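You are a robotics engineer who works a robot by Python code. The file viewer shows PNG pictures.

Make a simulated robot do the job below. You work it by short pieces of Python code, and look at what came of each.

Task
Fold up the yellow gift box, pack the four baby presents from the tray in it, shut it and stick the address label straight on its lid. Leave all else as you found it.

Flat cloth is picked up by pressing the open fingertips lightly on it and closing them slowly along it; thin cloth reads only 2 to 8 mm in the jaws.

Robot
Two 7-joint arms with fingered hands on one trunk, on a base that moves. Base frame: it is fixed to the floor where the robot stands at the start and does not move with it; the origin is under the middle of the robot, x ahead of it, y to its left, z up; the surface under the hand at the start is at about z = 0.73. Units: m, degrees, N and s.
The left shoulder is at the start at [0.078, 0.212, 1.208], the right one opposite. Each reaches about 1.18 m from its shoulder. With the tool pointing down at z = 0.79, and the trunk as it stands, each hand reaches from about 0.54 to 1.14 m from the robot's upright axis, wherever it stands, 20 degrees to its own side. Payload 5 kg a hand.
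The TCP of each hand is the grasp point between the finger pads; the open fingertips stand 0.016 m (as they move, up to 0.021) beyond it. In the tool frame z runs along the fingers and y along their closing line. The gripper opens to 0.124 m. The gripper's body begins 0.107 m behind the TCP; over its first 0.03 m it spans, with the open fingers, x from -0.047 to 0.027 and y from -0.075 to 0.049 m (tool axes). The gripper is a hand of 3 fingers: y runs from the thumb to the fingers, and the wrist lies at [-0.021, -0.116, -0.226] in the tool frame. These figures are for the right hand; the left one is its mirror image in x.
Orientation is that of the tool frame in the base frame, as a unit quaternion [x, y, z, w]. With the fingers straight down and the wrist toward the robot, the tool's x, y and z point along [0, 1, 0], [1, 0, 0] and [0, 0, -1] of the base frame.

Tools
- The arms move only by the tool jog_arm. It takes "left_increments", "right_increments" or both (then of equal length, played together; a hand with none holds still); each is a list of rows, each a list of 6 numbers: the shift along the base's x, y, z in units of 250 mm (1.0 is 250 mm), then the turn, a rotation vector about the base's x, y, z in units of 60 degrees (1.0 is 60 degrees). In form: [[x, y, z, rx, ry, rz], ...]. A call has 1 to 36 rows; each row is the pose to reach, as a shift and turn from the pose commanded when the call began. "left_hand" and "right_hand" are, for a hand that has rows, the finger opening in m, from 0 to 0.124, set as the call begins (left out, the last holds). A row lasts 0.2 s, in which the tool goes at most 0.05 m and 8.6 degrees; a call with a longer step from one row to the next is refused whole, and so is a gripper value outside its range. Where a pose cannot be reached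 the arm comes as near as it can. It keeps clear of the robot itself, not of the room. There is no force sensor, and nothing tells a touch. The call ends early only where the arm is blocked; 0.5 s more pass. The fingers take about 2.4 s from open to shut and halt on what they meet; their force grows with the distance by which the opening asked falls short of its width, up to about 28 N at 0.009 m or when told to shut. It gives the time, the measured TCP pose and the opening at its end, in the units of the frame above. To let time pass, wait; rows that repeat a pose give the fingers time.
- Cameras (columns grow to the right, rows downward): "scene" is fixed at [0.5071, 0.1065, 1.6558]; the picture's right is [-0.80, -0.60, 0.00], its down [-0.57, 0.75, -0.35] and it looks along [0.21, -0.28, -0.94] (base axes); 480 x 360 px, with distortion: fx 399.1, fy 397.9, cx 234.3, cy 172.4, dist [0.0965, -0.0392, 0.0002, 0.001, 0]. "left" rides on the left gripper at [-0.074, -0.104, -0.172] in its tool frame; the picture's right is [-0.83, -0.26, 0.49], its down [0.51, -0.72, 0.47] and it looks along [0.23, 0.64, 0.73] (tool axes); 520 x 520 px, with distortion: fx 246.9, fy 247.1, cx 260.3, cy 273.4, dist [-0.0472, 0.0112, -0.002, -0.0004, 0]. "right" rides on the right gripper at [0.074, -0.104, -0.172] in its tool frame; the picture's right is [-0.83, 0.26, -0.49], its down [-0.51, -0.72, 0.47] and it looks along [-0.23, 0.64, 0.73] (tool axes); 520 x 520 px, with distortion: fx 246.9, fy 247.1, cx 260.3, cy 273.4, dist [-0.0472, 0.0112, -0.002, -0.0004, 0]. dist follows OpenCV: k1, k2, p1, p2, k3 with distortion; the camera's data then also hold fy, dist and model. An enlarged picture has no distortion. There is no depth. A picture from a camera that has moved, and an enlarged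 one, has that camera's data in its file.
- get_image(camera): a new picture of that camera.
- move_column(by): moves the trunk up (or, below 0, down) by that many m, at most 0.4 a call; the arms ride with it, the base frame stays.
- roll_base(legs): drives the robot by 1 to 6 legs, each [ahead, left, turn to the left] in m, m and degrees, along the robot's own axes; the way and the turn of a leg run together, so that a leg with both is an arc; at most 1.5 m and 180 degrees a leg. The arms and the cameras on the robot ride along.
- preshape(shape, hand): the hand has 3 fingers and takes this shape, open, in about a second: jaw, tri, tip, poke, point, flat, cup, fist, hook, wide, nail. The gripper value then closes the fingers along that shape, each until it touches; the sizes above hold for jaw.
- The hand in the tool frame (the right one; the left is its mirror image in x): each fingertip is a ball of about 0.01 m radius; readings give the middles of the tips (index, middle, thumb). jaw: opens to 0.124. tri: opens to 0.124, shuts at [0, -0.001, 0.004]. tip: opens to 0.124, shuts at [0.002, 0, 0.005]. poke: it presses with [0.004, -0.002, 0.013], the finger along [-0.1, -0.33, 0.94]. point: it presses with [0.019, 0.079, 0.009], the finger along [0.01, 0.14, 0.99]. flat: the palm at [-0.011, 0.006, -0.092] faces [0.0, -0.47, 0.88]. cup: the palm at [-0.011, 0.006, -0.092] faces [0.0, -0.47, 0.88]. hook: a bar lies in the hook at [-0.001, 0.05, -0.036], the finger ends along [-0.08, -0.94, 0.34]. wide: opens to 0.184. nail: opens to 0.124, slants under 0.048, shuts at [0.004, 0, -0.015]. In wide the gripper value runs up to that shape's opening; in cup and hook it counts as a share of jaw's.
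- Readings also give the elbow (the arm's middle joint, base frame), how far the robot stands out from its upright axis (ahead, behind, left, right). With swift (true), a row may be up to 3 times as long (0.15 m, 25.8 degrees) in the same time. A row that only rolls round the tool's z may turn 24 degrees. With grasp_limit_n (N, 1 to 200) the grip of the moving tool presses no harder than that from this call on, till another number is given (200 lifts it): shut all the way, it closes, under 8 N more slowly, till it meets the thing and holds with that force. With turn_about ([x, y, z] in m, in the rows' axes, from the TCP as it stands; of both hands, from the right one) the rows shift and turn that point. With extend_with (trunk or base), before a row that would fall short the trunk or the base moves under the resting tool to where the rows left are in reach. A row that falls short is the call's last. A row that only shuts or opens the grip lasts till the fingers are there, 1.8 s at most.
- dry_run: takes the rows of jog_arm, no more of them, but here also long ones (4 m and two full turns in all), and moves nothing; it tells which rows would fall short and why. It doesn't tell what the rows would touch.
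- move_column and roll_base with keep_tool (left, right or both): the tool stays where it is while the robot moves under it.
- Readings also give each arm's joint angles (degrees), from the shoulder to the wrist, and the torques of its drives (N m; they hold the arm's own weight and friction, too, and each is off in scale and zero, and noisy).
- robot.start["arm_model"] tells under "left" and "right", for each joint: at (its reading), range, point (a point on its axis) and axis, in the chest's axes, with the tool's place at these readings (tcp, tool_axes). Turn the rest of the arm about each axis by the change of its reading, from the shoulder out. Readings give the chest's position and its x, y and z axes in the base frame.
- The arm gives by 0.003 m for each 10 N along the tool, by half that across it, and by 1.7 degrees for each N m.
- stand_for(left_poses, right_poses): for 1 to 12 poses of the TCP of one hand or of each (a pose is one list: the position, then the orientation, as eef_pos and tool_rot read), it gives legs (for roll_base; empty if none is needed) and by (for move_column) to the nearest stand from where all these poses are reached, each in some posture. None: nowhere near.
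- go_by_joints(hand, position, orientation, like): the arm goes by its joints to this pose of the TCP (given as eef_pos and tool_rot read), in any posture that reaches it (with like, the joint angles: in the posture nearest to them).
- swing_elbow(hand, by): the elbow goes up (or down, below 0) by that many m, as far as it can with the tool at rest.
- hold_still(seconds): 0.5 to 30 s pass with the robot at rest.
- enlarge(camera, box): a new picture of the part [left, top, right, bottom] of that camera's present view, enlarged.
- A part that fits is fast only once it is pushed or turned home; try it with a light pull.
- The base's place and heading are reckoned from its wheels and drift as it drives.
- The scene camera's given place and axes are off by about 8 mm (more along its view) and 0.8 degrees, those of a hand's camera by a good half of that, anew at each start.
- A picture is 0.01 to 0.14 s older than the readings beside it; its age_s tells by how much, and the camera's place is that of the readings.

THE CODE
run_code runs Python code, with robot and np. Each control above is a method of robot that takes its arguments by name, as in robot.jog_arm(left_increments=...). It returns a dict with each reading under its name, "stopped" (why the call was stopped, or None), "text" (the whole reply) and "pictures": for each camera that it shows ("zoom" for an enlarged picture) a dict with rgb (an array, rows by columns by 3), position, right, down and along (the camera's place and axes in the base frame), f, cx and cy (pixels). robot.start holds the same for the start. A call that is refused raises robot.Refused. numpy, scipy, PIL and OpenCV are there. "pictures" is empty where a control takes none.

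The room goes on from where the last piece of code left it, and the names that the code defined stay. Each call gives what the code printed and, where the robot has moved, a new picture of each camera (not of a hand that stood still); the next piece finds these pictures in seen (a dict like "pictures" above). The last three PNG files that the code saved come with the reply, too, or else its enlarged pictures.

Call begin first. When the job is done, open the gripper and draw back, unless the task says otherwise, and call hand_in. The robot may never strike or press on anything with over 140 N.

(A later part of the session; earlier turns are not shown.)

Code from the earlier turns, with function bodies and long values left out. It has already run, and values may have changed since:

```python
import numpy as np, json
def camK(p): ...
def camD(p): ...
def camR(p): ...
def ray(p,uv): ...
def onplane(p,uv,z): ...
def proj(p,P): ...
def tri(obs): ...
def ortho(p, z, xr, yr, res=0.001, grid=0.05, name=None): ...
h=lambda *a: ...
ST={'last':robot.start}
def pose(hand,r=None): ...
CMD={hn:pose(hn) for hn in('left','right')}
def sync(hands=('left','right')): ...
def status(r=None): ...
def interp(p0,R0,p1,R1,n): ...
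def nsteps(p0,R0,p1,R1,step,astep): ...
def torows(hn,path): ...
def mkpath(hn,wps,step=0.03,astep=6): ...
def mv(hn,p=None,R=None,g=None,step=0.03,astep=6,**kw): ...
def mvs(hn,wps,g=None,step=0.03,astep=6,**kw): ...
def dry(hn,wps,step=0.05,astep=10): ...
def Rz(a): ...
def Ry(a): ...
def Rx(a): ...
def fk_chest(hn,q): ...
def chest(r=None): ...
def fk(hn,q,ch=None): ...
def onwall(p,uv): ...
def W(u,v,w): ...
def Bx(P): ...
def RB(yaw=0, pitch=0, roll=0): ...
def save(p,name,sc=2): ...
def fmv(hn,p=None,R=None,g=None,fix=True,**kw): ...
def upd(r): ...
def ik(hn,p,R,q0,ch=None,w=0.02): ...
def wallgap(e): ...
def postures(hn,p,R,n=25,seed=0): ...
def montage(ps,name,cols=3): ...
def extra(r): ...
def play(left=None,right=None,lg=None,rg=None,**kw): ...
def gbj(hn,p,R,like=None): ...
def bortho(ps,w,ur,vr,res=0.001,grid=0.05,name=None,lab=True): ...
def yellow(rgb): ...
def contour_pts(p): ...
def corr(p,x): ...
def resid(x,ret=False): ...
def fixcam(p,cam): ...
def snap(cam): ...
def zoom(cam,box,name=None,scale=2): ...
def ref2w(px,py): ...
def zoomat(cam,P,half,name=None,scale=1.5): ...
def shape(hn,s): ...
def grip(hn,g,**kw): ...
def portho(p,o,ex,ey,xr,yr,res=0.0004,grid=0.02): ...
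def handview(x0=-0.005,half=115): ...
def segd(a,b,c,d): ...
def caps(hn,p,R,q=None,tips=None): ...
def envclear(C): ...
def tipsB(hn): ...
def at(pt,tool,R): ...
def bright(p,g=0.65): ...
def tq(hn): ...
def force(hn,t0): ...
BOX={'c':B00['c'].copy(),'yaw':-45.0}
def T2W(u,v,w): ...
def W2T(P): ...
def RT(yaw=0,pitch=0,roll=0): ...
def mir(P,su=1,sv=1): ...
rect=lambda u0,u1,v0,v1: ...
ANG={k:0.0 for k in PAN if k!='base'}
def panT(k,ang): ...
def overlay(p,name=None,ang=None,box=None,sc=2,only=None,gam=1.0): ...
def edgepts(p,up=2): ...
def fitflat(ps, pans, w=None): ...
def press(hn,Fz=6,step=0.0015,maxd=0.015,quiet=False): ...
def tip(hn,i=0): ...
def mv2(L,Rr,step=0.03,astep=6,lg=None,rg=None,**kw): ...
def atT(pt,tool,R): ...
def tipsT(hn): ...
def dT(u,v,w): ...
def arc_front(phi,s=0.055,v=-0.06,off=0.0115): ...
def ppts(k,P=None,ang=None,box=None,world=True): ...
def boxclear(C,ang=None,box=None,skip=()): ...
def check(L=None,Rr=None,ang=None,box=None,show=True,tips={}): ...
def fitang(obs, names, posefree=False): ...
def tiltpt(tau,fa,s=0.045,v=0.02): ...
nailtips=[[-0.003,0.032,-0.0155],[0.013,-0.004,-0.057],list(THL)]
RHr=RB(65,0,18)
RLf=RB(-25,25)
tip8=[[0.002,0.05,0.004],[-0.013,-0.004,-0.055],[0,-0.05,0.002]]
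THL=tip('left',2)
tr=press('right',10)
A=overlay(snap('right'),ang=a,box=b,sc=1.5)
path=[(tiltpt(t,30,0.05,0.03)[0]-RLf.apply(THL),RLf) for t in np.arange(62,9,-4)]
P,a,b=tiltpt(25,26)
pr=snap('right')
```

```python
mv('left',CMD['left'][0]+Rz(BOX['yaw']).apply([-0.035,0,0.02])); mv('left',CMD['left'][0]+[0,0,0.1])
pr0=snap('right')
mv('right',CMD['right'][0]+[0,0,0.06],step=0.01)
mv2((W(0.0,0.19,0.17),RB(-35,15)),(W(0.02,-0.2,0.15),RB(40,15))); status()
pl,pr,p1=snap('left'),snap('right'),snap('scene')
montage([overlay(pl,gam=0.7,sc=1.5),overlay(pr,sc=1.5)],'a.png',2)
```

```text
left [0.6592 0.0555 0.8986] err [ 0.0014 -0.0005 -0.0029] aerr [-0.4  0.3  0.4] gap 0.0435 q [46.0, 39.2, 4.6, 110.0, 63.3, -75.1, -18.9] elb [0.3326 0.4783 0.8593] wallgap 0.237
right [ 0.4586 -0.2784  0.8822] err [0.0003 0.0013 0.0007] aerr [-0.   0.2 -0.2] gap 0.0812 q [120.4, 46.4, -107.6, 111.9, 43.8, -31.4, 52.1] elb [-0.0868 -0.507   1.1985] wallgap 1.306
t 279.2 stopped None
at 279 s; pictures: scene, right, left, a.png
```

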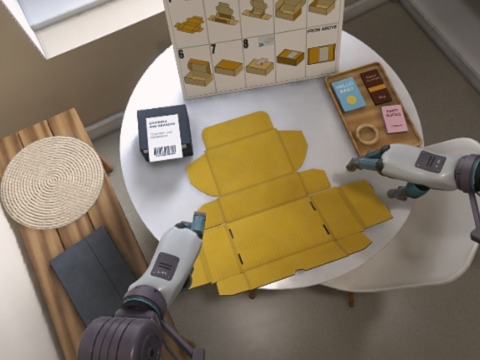

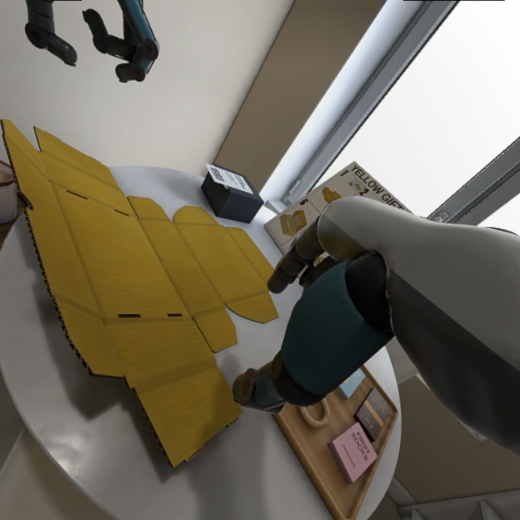

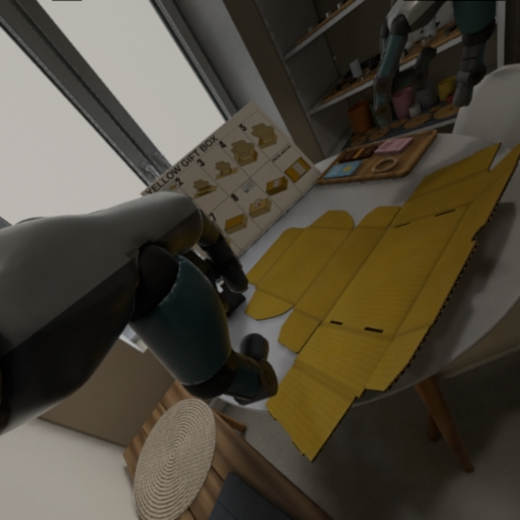

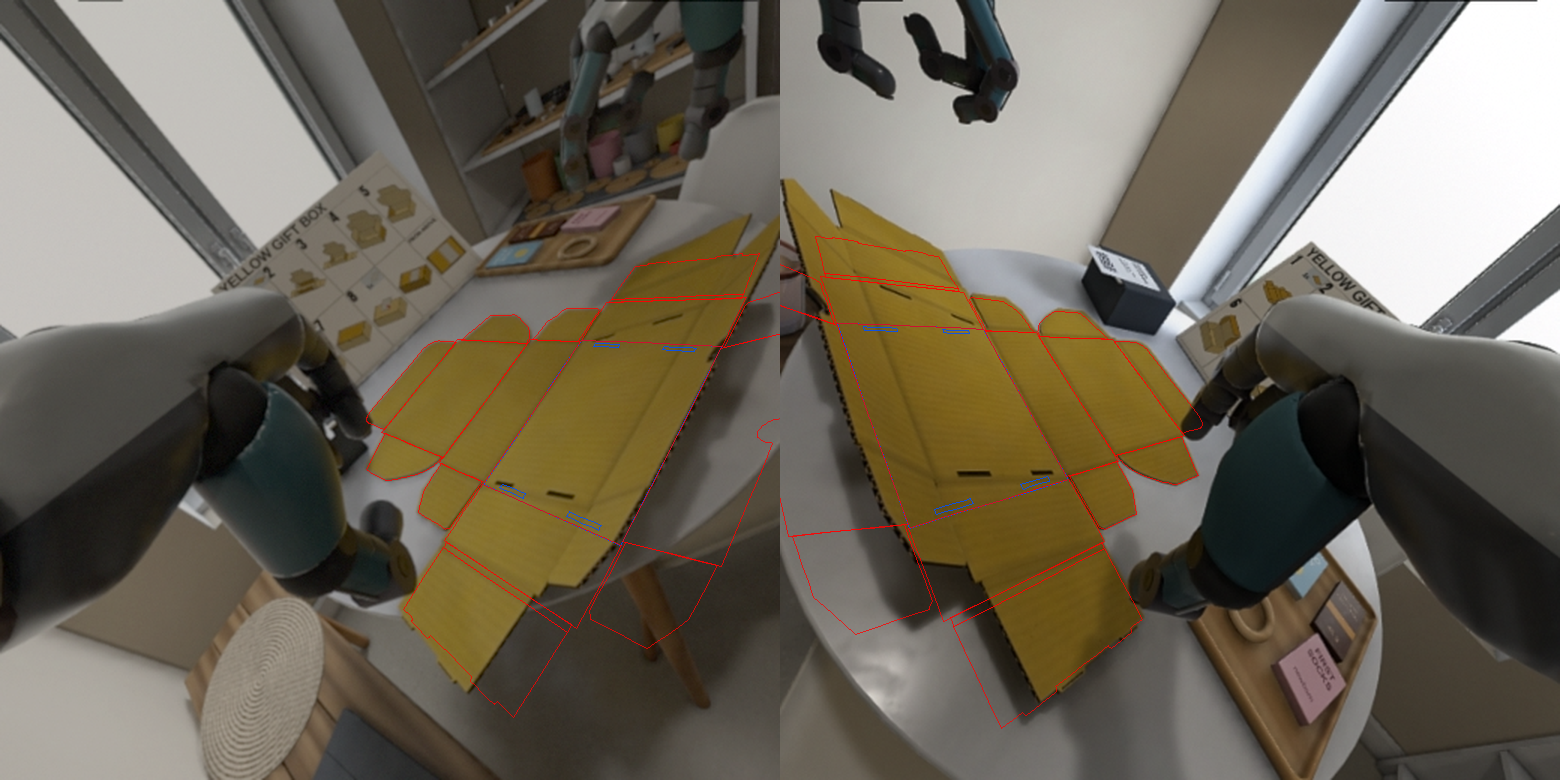

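```python
ANG['back']=20
PTR=np.array([0.019,0.0797,0.0]); PTL=PTR*[-1,1,1]
ptr=[list(PTR),[-0.0138,-0.0096,-0.0627],[0.0245,0.0414,-0.033]]; ptl=[list(np.array(t)*[-1,1,1]) for t in ptr]
jawR=[[0.009,0.071,0.004],[-0.016,0.072,0.005],[0,-0.072,0.002]]; jawL=[list(np.array(t)*[-1,1,1]) for t in jawR]
print('left pushes')
for phi,pit in[(26,48),(80,35),(135,20)]:
    R=RB(-12,pit); check((at(arc_front(phi,0.052,0.022),PTL,R),R),(W(0.018,0.005,0.016),RB(80)),dict(ANG,front=phi),tips={'left':ptl,'right':jawR})
print('right pushes')
for phi,pit in[(26,48),(80,35),(135,20)]:
    R=RB(15,pit); check((W(0.018,-0.005,0.016),RB(-80)),(at(arc_front(phi,0.052,-0.022),PTR,R),R),dict(ANG,front=phi),tips={'left':jawL,'right':ptr})
```

```text
left pushes
  left q=[0, 13, 0, 121, 48, -7, -37] elbz=0.78 env 0.214 fore/wall box [(0.07, 'palm', 'front'), (0.162, 'w2', 'front')]
  right q=[117, 14, -115, 79, 112, -29, -30] elbz=1.17 env 0.089 palm/table box [(0.093, 'palm', 'base'), (0.134, 'w2', 'base')] | hands 0.116 ('index', 'thumb')
  left q=[7, 9, 5, 130, 24, -37, -14] elbz=0.75 env 0.258 fore/wall box [(0.083, 'palm', 'front'), (0.175, 'w2', 'front')]
  right q=[117, 14, -115, 79, 112, -29, -30] elbz=1.17 env 0.089 palm/table box [(0.088, 'palm', 'front'), (0.1, 'w2', 'front')] | hands 0.083 ('index', 'index')
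  left q=[20, 18, -1, 129, 17, -61, 3] elbz=0.75 env 0.095 palm/table box [(0.096, 'palm', 'front'), (0.173, 'w2', 'base')]
  right q=[117, 14, -115, 79, 112, -29, -30] elbz=1.17 env 0.089 palm/table box [(0.058, 'palm', 'front'), (0.09, 'w2', 'front')] | hands 0.041 ('index', 'index')
right pushes
  left q=[63, 28, -26, 89, 69, -86, -52] elbz=0.86 env 0.089 palm/table box [(0.08, 'fore', 'feL'), (0.093, 'palm', 'base')]
  right q=[64, 29, -95, 113, -55, -74, 97] elbz=0.84 env 0.084 fore/chair box [(0.067, 'palm', 'front'), (0.158, 'w2', 'front')] | hands 0.116 ('thumb', 'index')
  left q=[63, 28, -26, 89, 69, -86, -52] elbz=0.86 env 0.089 palm/table box [(0.054, 'fore', 'feL'), (0.088, 'palm', 'front')]
  right q=[78, 30, -98, 122, -29, -80, 91] elbz=0.91 env 0.056 fore/chair box [(0.081, 'palm', 'front'), (0.171, 'w2', 'front')] | hands 0.083 ('index', 'index')
  left q=[63, 28, -26, 89, 69, -86, -52] elbz=0.86 env 0.089 palm/table box [(0.058, 'palm', 'front'), (0.088, 'fore', 'feL')]
  right q=[91, 28, -99, 120, -1, -78, 89] elbz=0.99 env 0.070 fore/chair box [(0.094, 'palm', 'front'), (0.17, 'w2', 'sideR')] | hands 0.041 ('index', 'index')
at 279 s; pictures: none, as the robot has not moved
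```

```python
shape('right','jaw'); shape('left','point'); play(rg=0.124); upd(robot.hold_still(seconds=0.5)); PTL=tip('left',0); print(PTL)
RHr=RB(80)
fmv('right',W(0.018,0.0,0.10),RHr); mv('right',W(0.018,0.0,0.021),step=0.008); print(tipsB('right')); tr=press('right',13,maxd=0.012)
R=RB(-12,48); fmv('left',at((-0.17,0.03,0.12),PTL,R),R); status()
pl,pr,p1=snap('left'),snap('right'),snap('scene')
fitflat([p1,pl,pr],['inL','inR','sideL','sideR'])
montage([overlay(pl,gam=0.7,sc=1.5),overlay(pr,sc=1.5)],'a.png',2)
```

```text
jaw [[0.0079, 0.0717, 0.0041], [-0.0164, 0.0675, 0.0049], [-0.0007, -0.0719, 0.0022]] 0.1154 None
point [[-0.0183, 0.0815, -0.0021], [0.0141, -0.0102, -0.0633], [-0.0226, 0.0414, -0.0343]] 0.0002 None
[-0.0186  0.0767  0.    ]
[[ 0.022   0.0736  0.0195]
 [ 0.0449  0.0689  0.019 ]
 [ 0.0052 -0.0693  0.022 ]]
press right [(0.015, 0.0032, 0.7), (0.0135, 0.0029, 3.6), (0.012, 0.0043, 4.5), (0.0105, 0.0055, 6.9)] tips w [0.0124 0.0121 0.0132]
left [0.4045 0.0674 0.7943] err [-0.0005  0.0007 -0.0002] aerr [-0.1 -0.2 -0. ] gap 0.0002 q [-6.4, 11.3, 6.2, 137.3, 35.0, -17.4, -21.8] elb [-0.0972  0.5287  0.8028] wallgap 0.372
right [ 0.5685 -0.1126  0.7476] err [ 0.0011 -0.0005  0.0056] aerr [ 0.1 -0.8 -0.1] gap 0.1183 q [114.2, 15.6, -111.0, 79.7, 106.0, -31.5, -27.9] elb [ 0.137  -0.3852  1.144 ] wallgap 1.101
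t 295.5 stopped None
box in table frame [-0.0631  0.0298  0.    ] 10.55 inliers 0.38
at 296 s; pictures: scene, right, left, a.png
```

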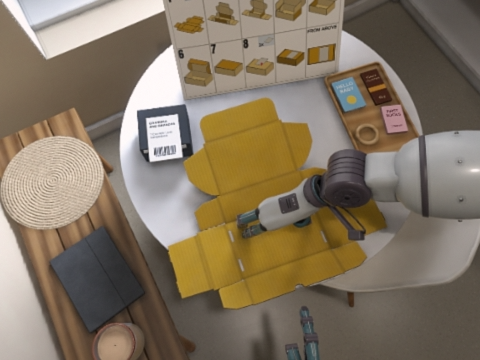

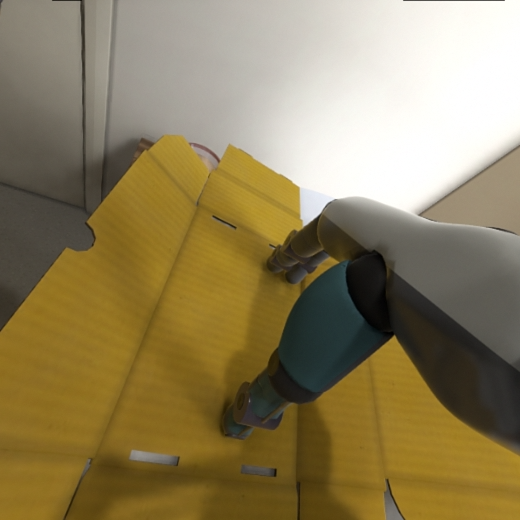

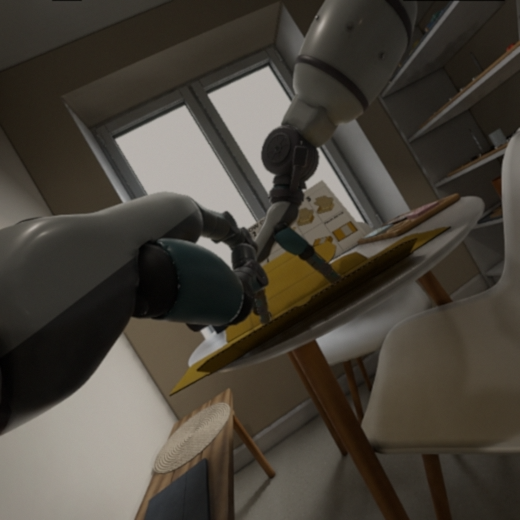

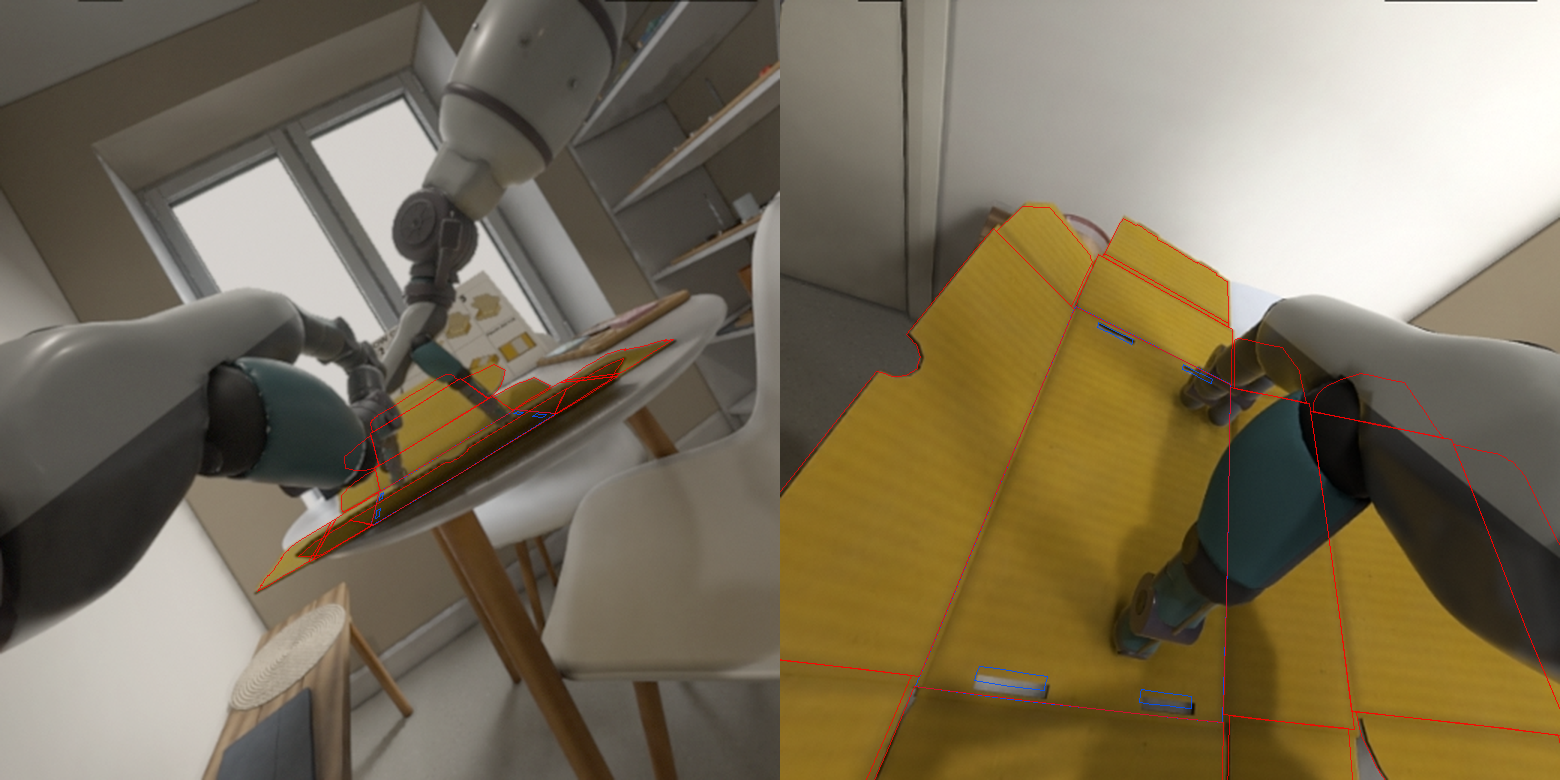

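```python
mv('right',CMD['right'][0]-[0,0,0.003]); print(force('right',tr))
def fpose(phi,s=0.052,v=0.02):
    R=RB(-12,float(np.interp(phi,[26,80,135],[48,35,22]))); return (at(arc_front(phi,s,v),PTL,R),R)
R=RB(-12,48)
fmv('left',at((-0.16,0.025,0.012),PTL,R),R,step=0.02); mv('left',*fpose(26,0.054),step=0.008)
play(left=[fpose(a) for a in np.arange(30,91,4)]); print(tipsB('left')[0],tipsB('right')[:,2],force('right',tr))
ANG['front']=88; overlay(snap('right'),'a.png')
```

```text
[ 0.9  0.5 10. ]
[-0.0772  0.0207  0.0532] [0.0135 0.0124 0.0137] [ 4.6  0.4 13.2]
at 304 s; pictures: scene, right, left, a.png
```

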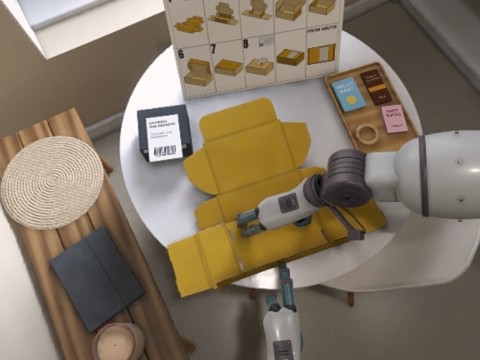

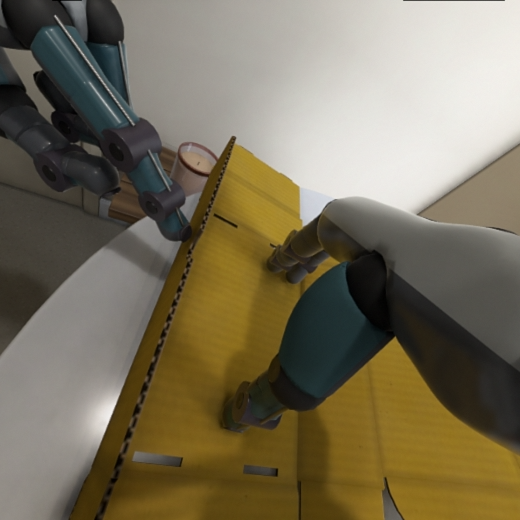

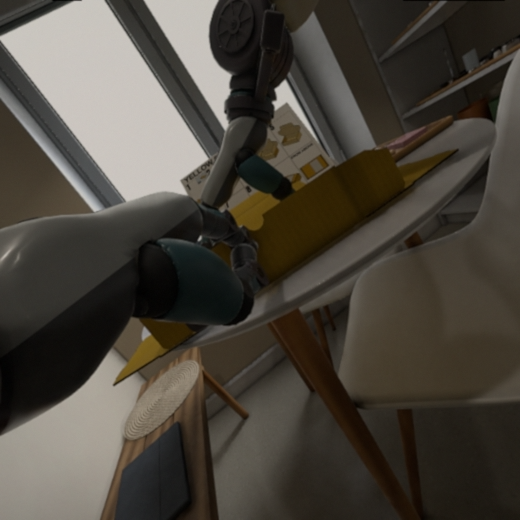

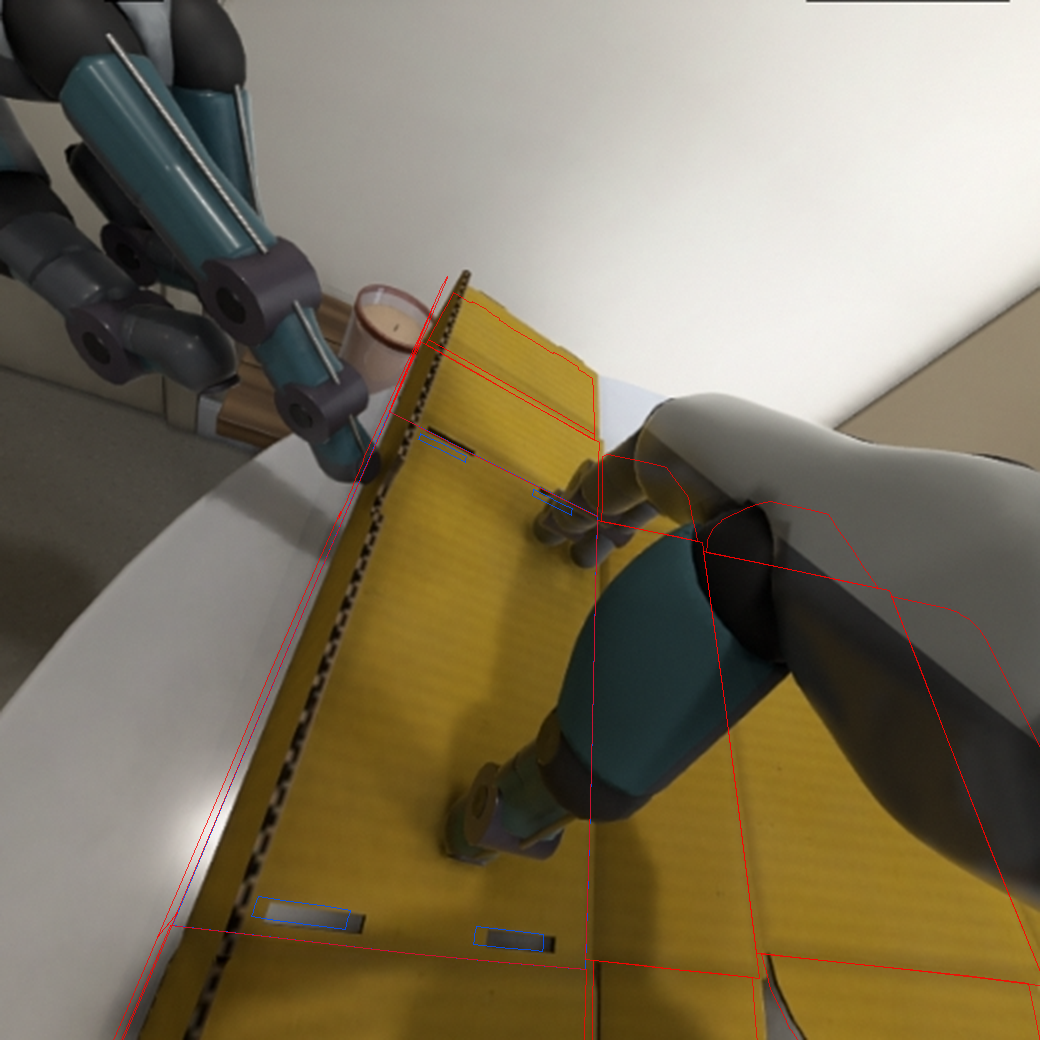

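```python
BOX['c']=W(0.003,0,0)
play(left=[fpose(a) for a in np.arange(92,129,4)]); print(tipsB('left')[0],tipsB('right')[:,2],force('right',tr)); upd(robot.hold_still(seconds=2))
ANG['front']=128; pA=snap('right'); A=overlay(pA,sc=1.5)
play(left=[fpose(a) for a in np.arange(122,49,-8)]); upd(robot.hold_still(seconds=1))
ANG['front']=85; pB=snap('right'); montage([A,overlay(pB,sc=1.5)],'a.png',2)
```

```text
[-0.0438  0.0183  0.0494] [0.0134 0.0129 0.0132] [ 5.3  2.9 10.5]
at 314 s; pictures: scene, left, a.png
```

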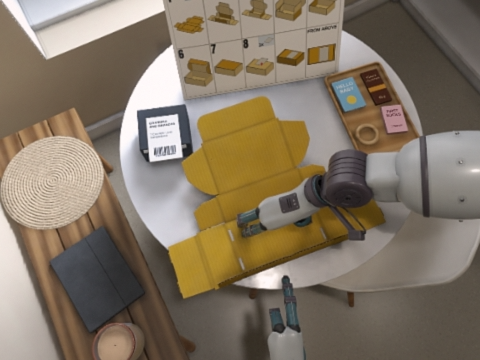

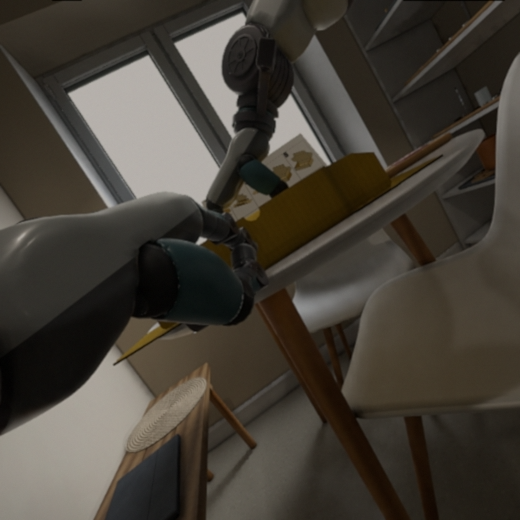

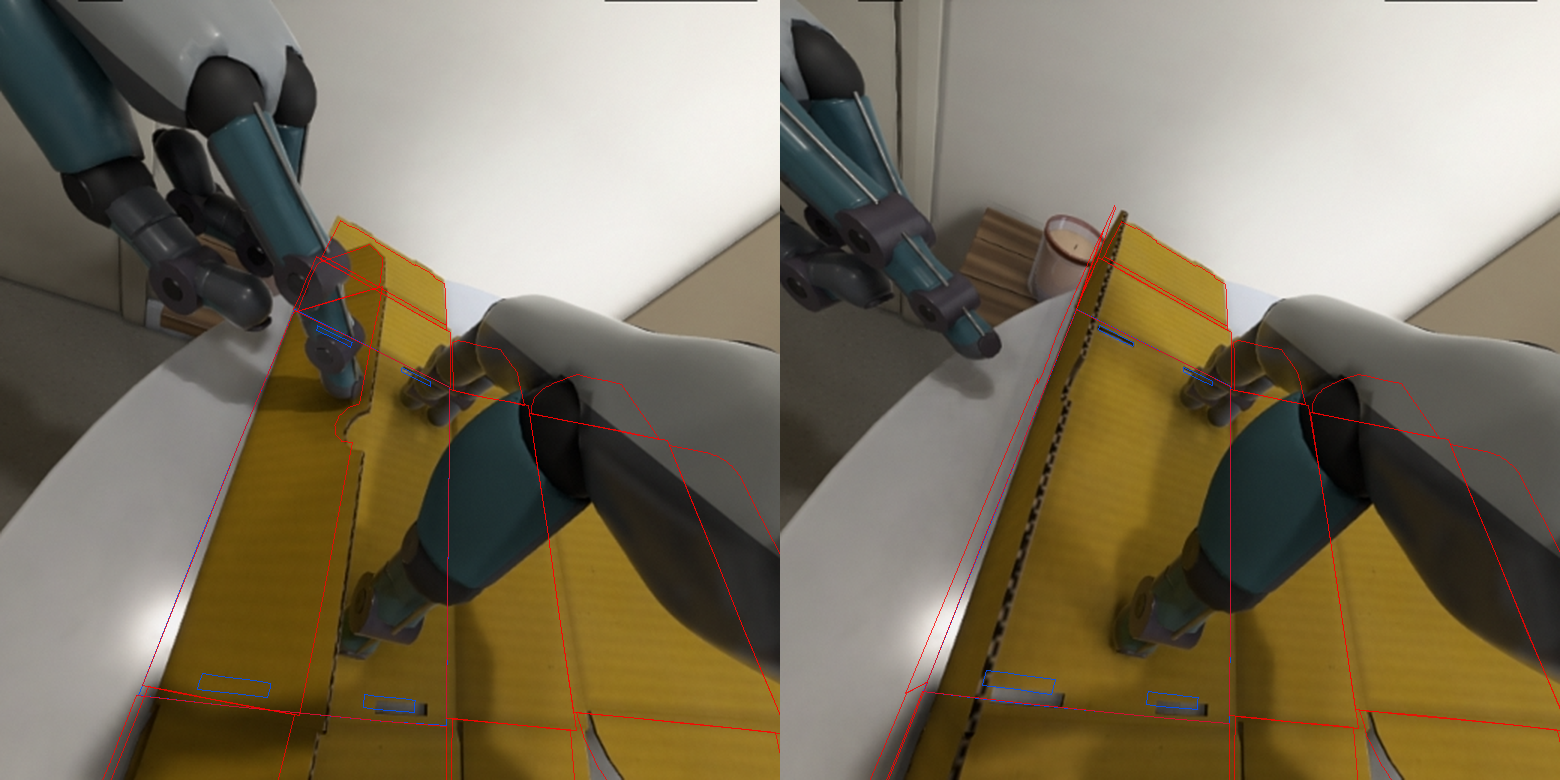

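```python
ANG['front']=94
mv('left',CMD['left'][0]+Rz(BOX['yaw']).apply([-0.01,0.05,0.16]))
fmv('left',W(0.05,0.17,0.22),RB(-25,20)); shape('left','hook'); upd(robot.hold_still(seconds=0.5)); print(ST['last']['left_fingertips']); status()
pl,pr,p1=snap('left'),snap('right'),snap('scene')
fitflat([p1,pl,pr],['inL','inR','sideL','sideR'])
overlay(pl,'a.png',gam=0.7); overlay(p1,'b.png')
```

```text
hook [[-0.0126, 0.0439, -0.0178], [0.0151, 0.0488, -0.0108], [-0.061, 0.06, -0.052]] 0.04 None
[[-0.0122, 0.0426, -0.0201], [0.0153, 0.0473, -0.0116], [-0.0621, 0.059, -0.0509]]
left [0.6938 0.0121 0.9523] err [-0.0011  0.001   0.0008] aerr [-0.4 -0.4  0. ] gap 0.04 q [52.8, 41.0, -2.1, 109.9, 55.4, -68.6, -5.9] elb [0.368  0.4605 0.8831] wallgap 0.238
right [ 0.57   -0.1124  0.747 ] err [ 0.0026 -0.0003  0.008 ] aerr [ 0.4 -1.3 -0.4] gap 0.1164 q [113.9, 15.8, -110.8, 79.8, 105.8, -30.9, -27.9] elb [ 0.1328 -0.391   1.142 ] wallgap 1.108
t 322.0 stopped None
box in table frame [-0.0586  0.0306  0.    ] 12.05 inliers 0.25
at 322 s; pictures: scene, left, a.png, b.png
```

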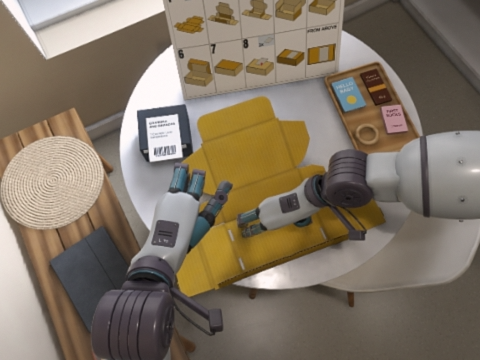

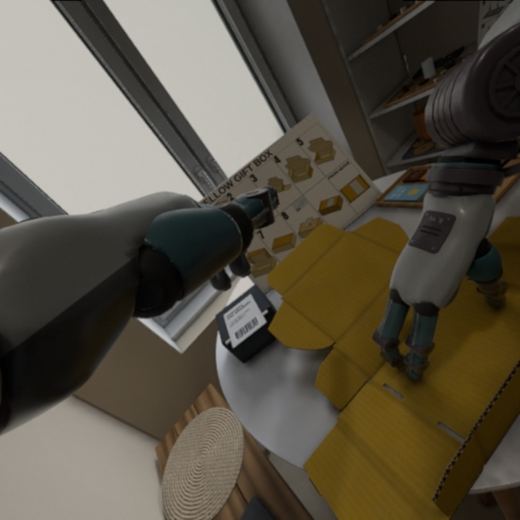

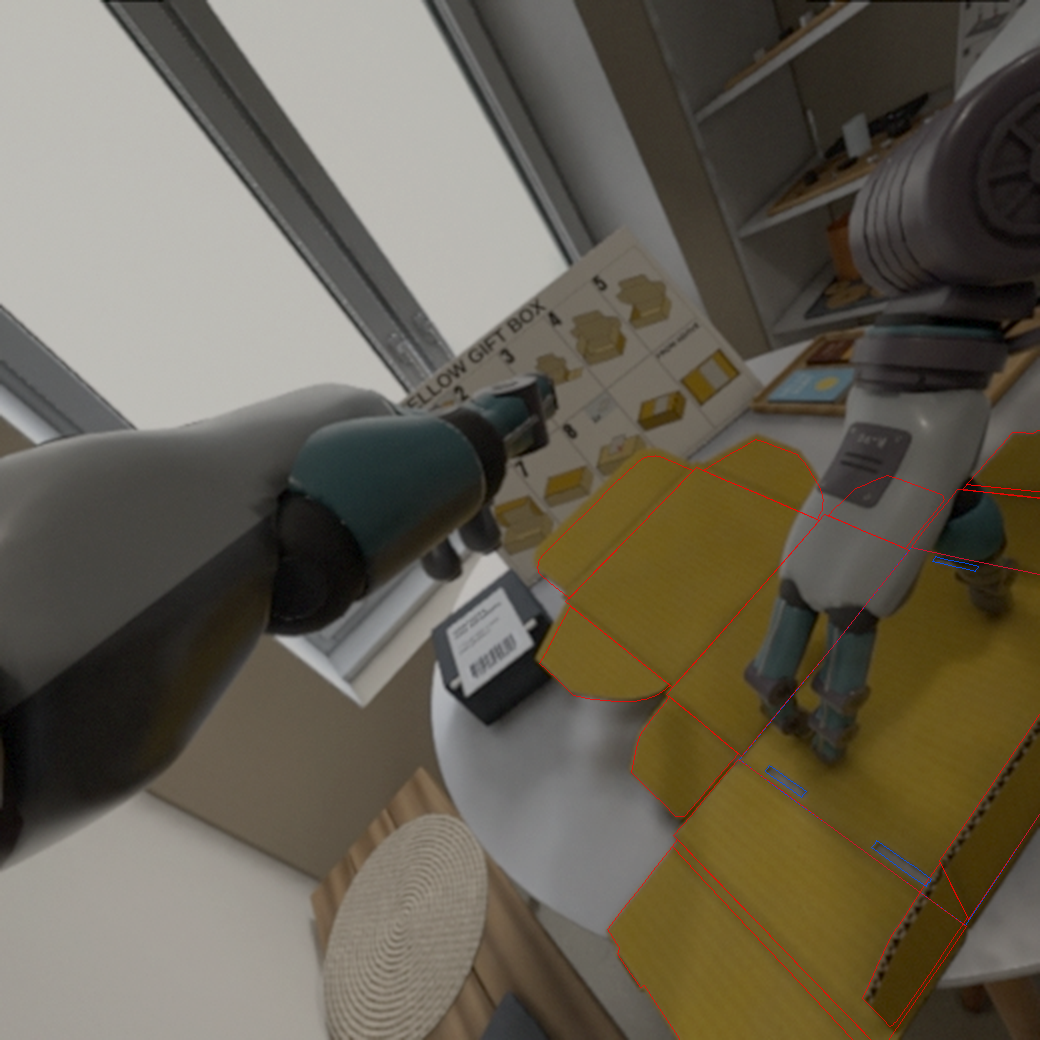

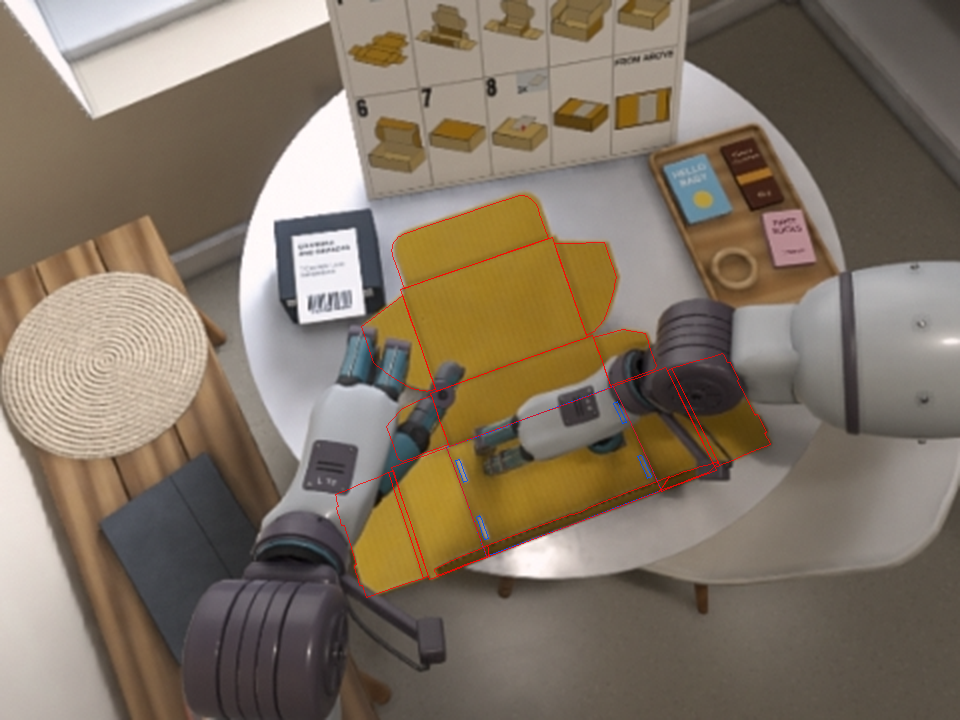

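```python
HK=(tip('left',0)+tip('left',1))/2; print(HK)
def hookpt(back,lam,v=0.0,s=0.043):
    a=dict(ANG,back=back,lid=28*lam,tuck=9*lam)
    return ppts('tuck',[(0.264+s,v,-0.012)],a)[0],a
RHr=RB(15); jaw85=[[0.009,0.052,0.004],[-0.016,0.052,0.005],[0,-0.052,0.002]]
def hookR(back): return RB(-10,float(np.interp(back,[20,70,125],[20,10,0])))
for back,lam in[(20,0),(45,0.6),(62,1),(90,1),(110,1),(126,1)]:
    P,a=hookpt(back,lam); R=hookR(back); print(back,Bx(P))
    check((P-R.apply(HK),R),(W(0.0,-0.215,0.016),RHr),a,tips={'right':jaw85})
```

```text
[ 0.0015  0.045  -0.0158]
20 [0.2966 0.     0.0728]
  left q=[67, 14, -18, 74, 17, -50, 7] elbz=0.85 env 0.060 fore/table box [(0.017, 'fore', 'front'), (0.051, 'palm', 'tuck')]
  right q=[117, 36, -115, 106, 39, -50, 78] elbz=1.17 env 0.089 palm/table box [(0.09, 'palm', 'feR'), (0.104, 'w2', 'feR')] | hands 0.124 ('cam', 'palm')
45 [ 0.2038 -0.      0.1988]
  left q=[67, 22, -21, 97, 21, -74, 16] elbz=0.87 env 0.145 middle/dispenser box [(0.043, 'palm', 'tuck'), (0.12, 'fore', 'front')]
  right q=[117, 36, -115, 106, 39, -50, 78] elbz=1.17 env 0.089 palm/table box [(0.09, 'palm', 'feR'), (0.104, 'w2', 'feR')] | hands 0.160 ('cam', 'wrist')
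62 [ 0.104  -0.      0.2354]
  left q=[64, 27, -21, 113, 24, -87, 22] elbz=0.87 env 0.204 fore/wall box [(0.045, 'palm', 'tuck'), (0.121, 'w2', 'tuck')]
  right q=[117, 36, -115, 106, 39, -50, 78] elbz=1.17 env 0.089 palm/table box [(0.055, 'palm', 'wingR'), (0.104, 'w2', 'feR')] | hands 0.163 ('cam', 'wrist')
90 [-0.0099  0.      0.2255]
  left q=[58, 31, -20, 128, 28, -98, 29] elbz=0.85 env 0.165 fore/wall box [(0.054, 'palm', 'tuck'), (0.123, 'w2', 'tuck')]
  right q=[117, 36, -115, 106, 39, -50, 78] elbz=1.17 env 0.089 palm/table box [(0.021, 'palm', 'wingR'), (0.079, 'w2', 'wingR')] | hands 0.127 ('thumb', 'cam')
110 [-0.0817 -0.      0.1857]
  left q=[51, 33, -19, 136, 27, -101, 32] elbz=0.83 env 0.143 fore/wall box [(0.063, 'palm', 'tuck'), (0.13, 'w2', 'tuck')]
  right q=[117, 36, -115, 106, 39, -50, 78] elbz=1.17 env 0.089 palm/table box [(0.033, 'palm', 'wingR'), (0.058, 'w2', 'wingR')] | hands 0.075 ('thumb', 'cam')
126 [-0.1265 -0.      0.1376]
  left q=[43, 33, -19, 139, 24, -100, 32] elbz=0.82 env 0.130 fore/wall box [(0.07, 'palm', 'tuck'), (0.136, 'w2', 'tuck')]
  right q=[117, 36, -115, 106, 39, -50, 78] elbz=1.17 env 0.089 palm/table box [(0.055, 'palm', 'wingR'), (0.071, 'w2', 'wingR')] | hands 0.065 ('thumb', 'cam')
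at 322 s; pictures: none, as the robot has not moved
```

```python
mv('right',CMD['right'][0]+[0,0,0.05],step=0.01); mv('right',CMD['right'][0]+[0,0,0.08])
fmv('right',W(0.0,-0.215,0.14),RHr,g=0.085); fmv('right',W(0.0,-0.213,0.08),RHr); pA=snap('left')
mv('right',W(0.0,-0.213,0.021),step=0.008); print(tipsB('right')); tr=press('right',10); mv('right',CMD['right'][0]-[0,0,0.001]); print(force('right',tr))
pl,pr,p1=snap('left'),snap('right'),snap('scene')
fitflat([p1,pl,pr],['inL','inR','sideL','sideR','beL','beR'])
montage([bright(pA),overlay(pl,gam=0.7,sc=1.5)],'a.png',2); overlay(p1,'b.png')
```

```text
[[ 0.0481 -0.1916  0.0143]
 [ 0.0535 -0.2154  0.0141]
 [-0.0518 -0.2269  0.0159]]
press right [(0.018, -0.0, 2.6), (0.0165, -0.0, 4.7), (0.015, 0.0018, 5.7), (0.0135, 0.0027, 10.4)] tips w [0.0119 0.0132 0.0126]
[-2.4 -2.3 11.6]
box in table frame [-0.0563  0.0276  0.    ] 13.35 inliers 0.26
at 336 s; pictures: scene, right, a.png, b.png
```

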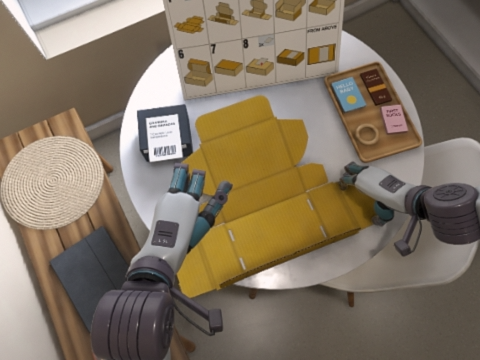

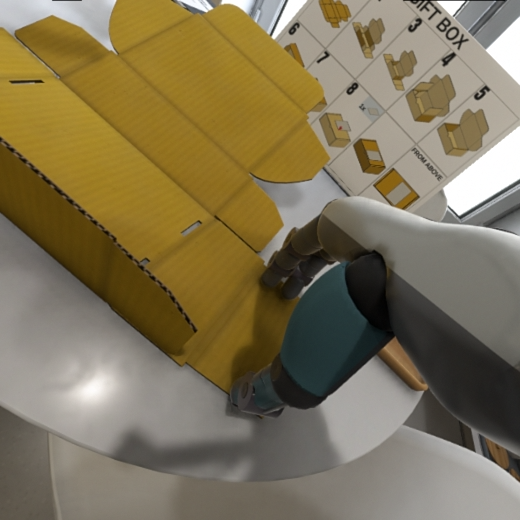

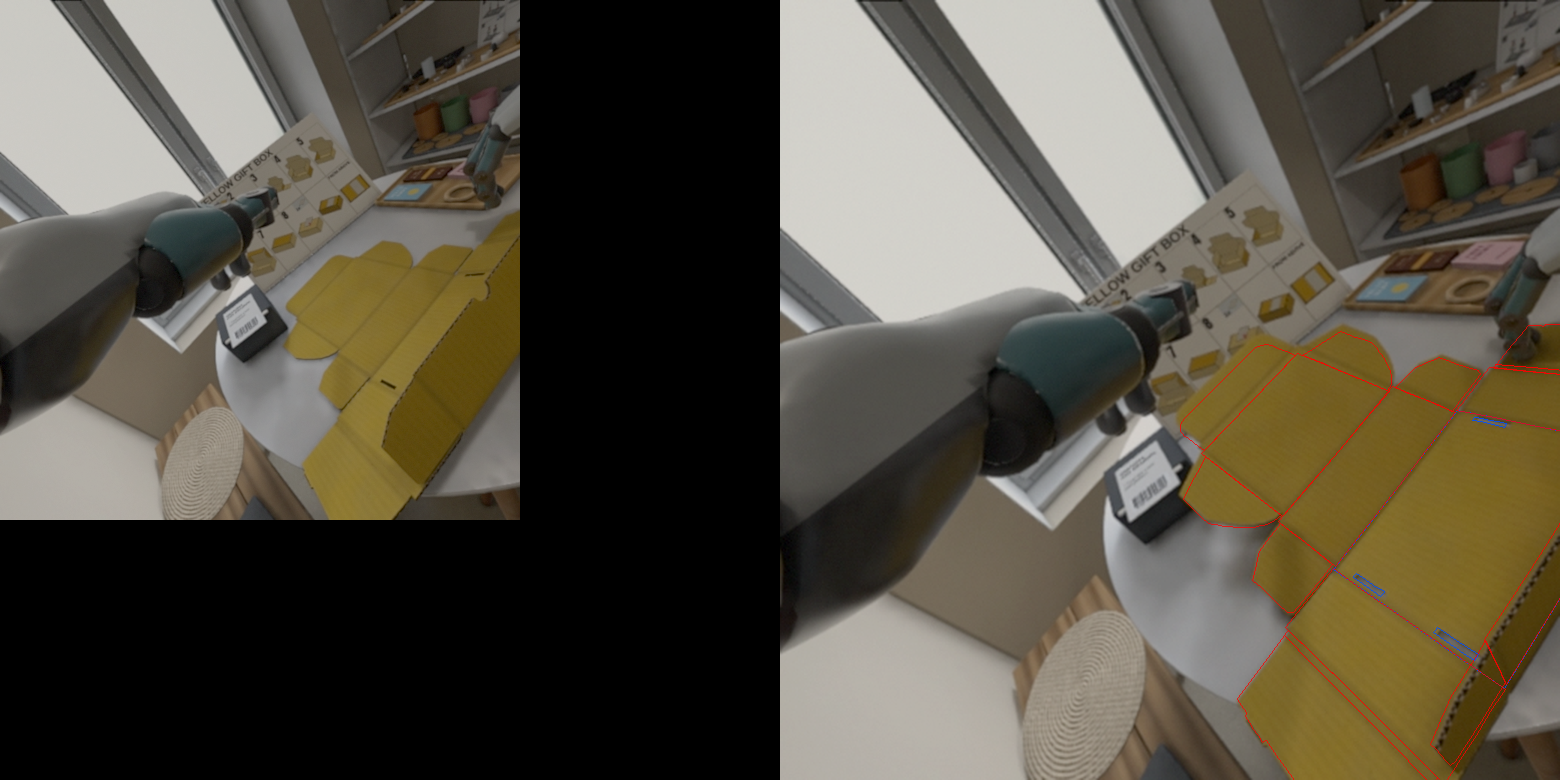

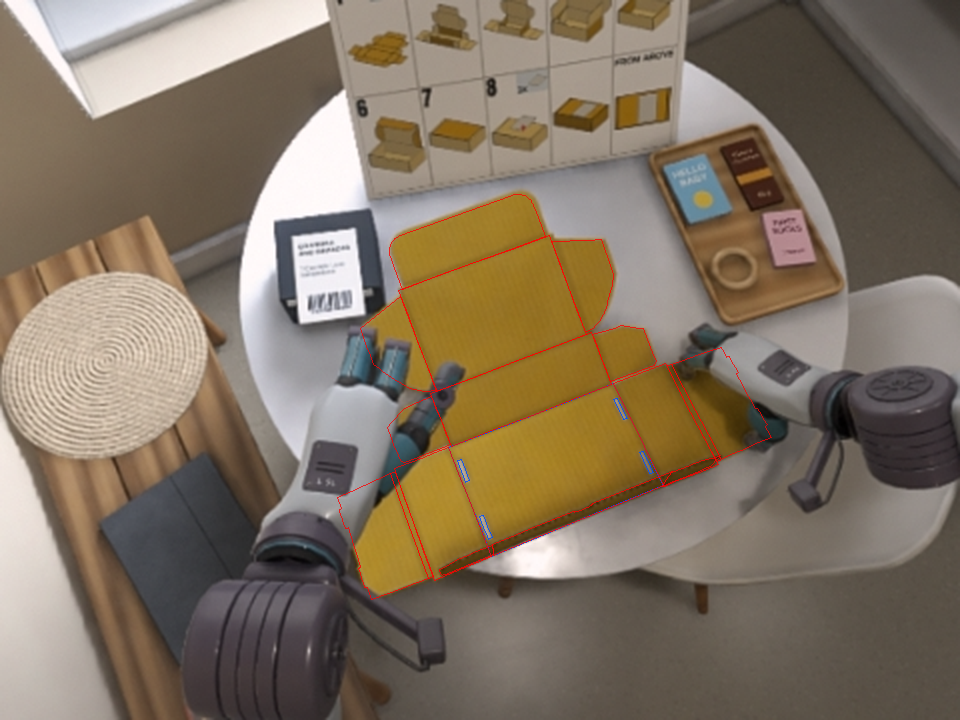

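```python
ANG['back']=22
def hookR(back): return RB(-12,float(np.interp(back,[20,70,125],[14,12,14])))
R=hookR(20); P0,a=hookpt(21,0); print(Bx(P0))
mvs('left',[(W(0.2,0.03,0.2)-R.apply(HK),R),(W(0.338,0.0,0.15)-R.apply(HK),R)]); fmv('left',W(0.335,0.0,0.085)-R.apply(HK),R,step=0.015); status()
mv('left',P0-R.apply(HK),R,step=0.008); print(tipsB('left'))
path=[]
for lam in np.linspace(0.08,1,12):
    back=21+lam*42; R=hookR(back); path.append((hookpt(back,lam)[0]-R.apply(HK),R))
play(left=path); print(force('right',tr))
P,a=hookpt(63,1); pl,pr,p1=snap('left'),snap('right'),snap('scene')
montage([overlay(pl,ang=a,gam=0.7,sc=1.5),overlay(pr,ang=a,sc=1.5)],'a.png',2)
```

```text
[ 0.2954 -0.      0.0768]
left [ 0.812  -0.2534  0.79  ] err [-0.0016  0.0015 -0.0002] aerr [-0.   0.1 -0.2] gap 0.04 q [75.7, 14.8, -22.8, 63.9, 22.9, -53.2, 5.3] elb [0.4054 0.1896 0.9053] wallgap 0.468
right [ 0.4438 -0.2784  0.7478] err [0.0009 0.0021 0.0038] aerr [-0.   0.  -0.1] gap 0.0816 q [120.8, 34.0, -121.1, 105.7, 38.7, -47.1, 83.3] elb [ 0.0076 -0.4741  1.1926] wallgap 1.236
t 340.6 stopped None
[[ 0.2904 -0.0095  0.0808]
 [ 0.3026  0.0159  0.0736]
 [ 0.2888 -0.0603  0.1168]]
[-1.2  0.6 12.4]
at 345 s; pictures: scene, left, a.png
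```

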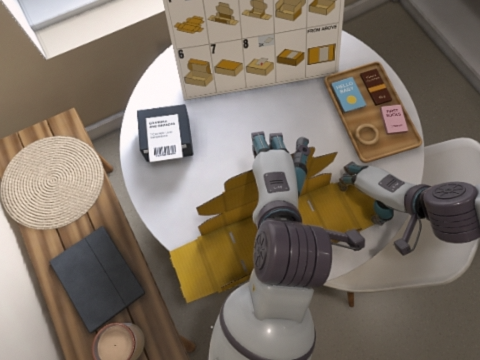

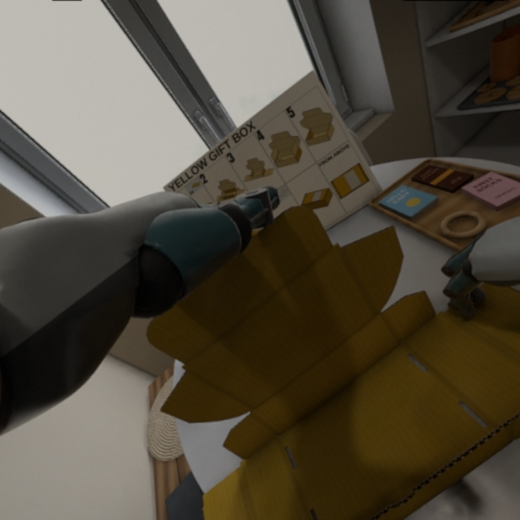

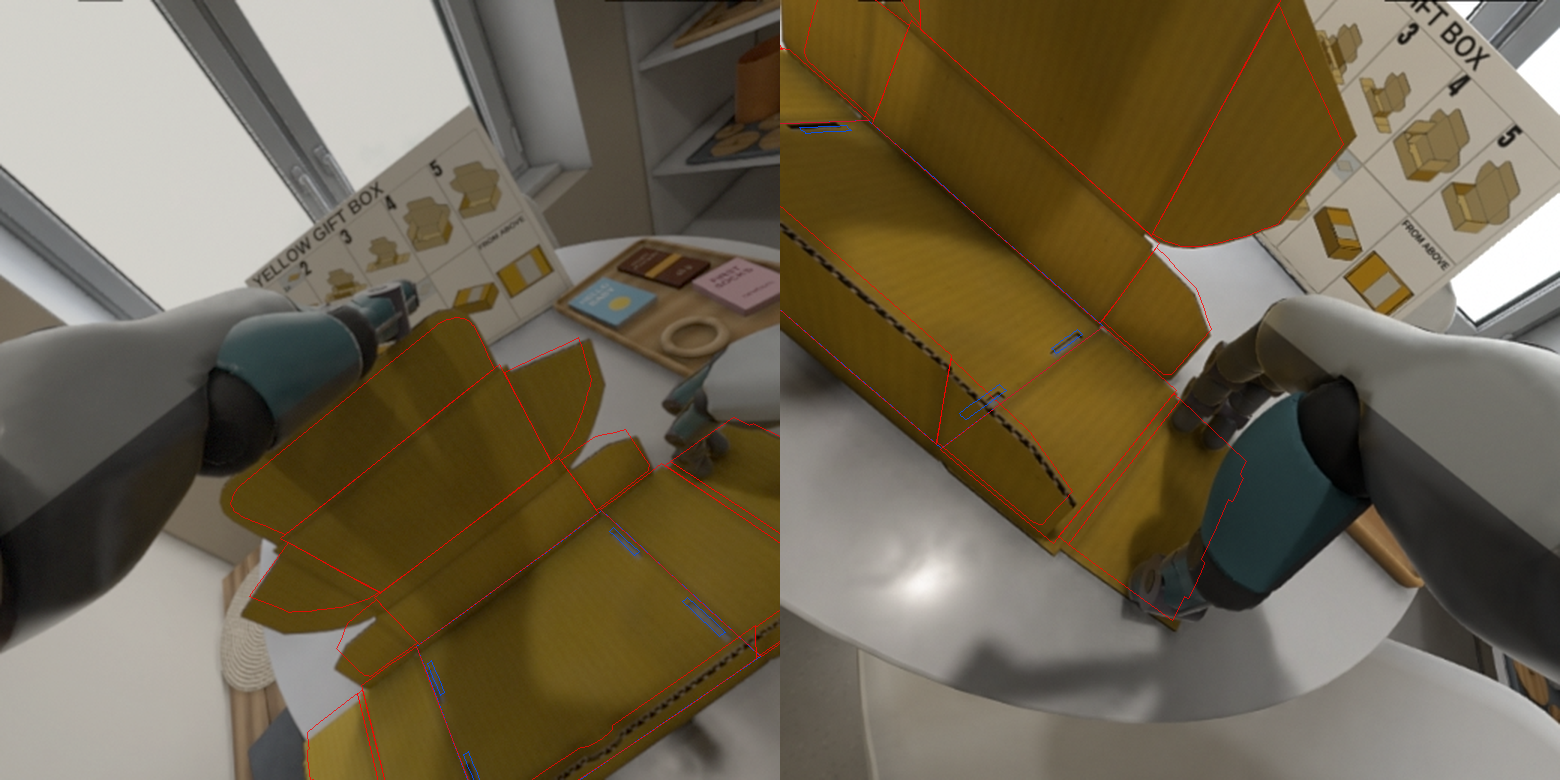

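```python
ANG.update(back=70,lid=18,tuck=6)
f=lambda x,y,o=0:((x-o)/1.5,y/1.5)
fitang([(pl,'beR',(0.116,-0.167),f(637,437)),(pl,'beL',(0.116,0.167),f(335,668)),(pl,'wingL',(0.237,0.156),f(241,617)),(pl,'wingR',(0.237,-0.156),f(592,341)),(pl,'wingR',(0.192,-0.156),f(605,385)),
 (pr,'wingR',(0.237,-0.156),f(1357,135,780)),(pr,'wingR',(0.192,-0.156),f(1283,224,780)),(pr,'beR',(0.116,-0.167),f(1208,331,780)),(pr,'sideR',(-0.0675,-0.177),f(1053,553,780)),(pl,'sideL',(0.0675,0.177),f(362,688))],['back','lid'],True)
print(Bx(CMD['left'][0]+CMD['left'][1].apply(HK)))
montage([overlay(pl,gam=0.7,sc=1.5),overlay(pr,sc=1.5)],'a.png',2)
```

```text
{'back': np.float64(78.1), 'lid': np.float64(10.5)} px err 3.9 (array([-0.0597,  0.0252,  0.    ]), np.float64(14.000961075016292))
[0.1039 0.0004 0.236 ]
at 345 s; pictures: a.png
```

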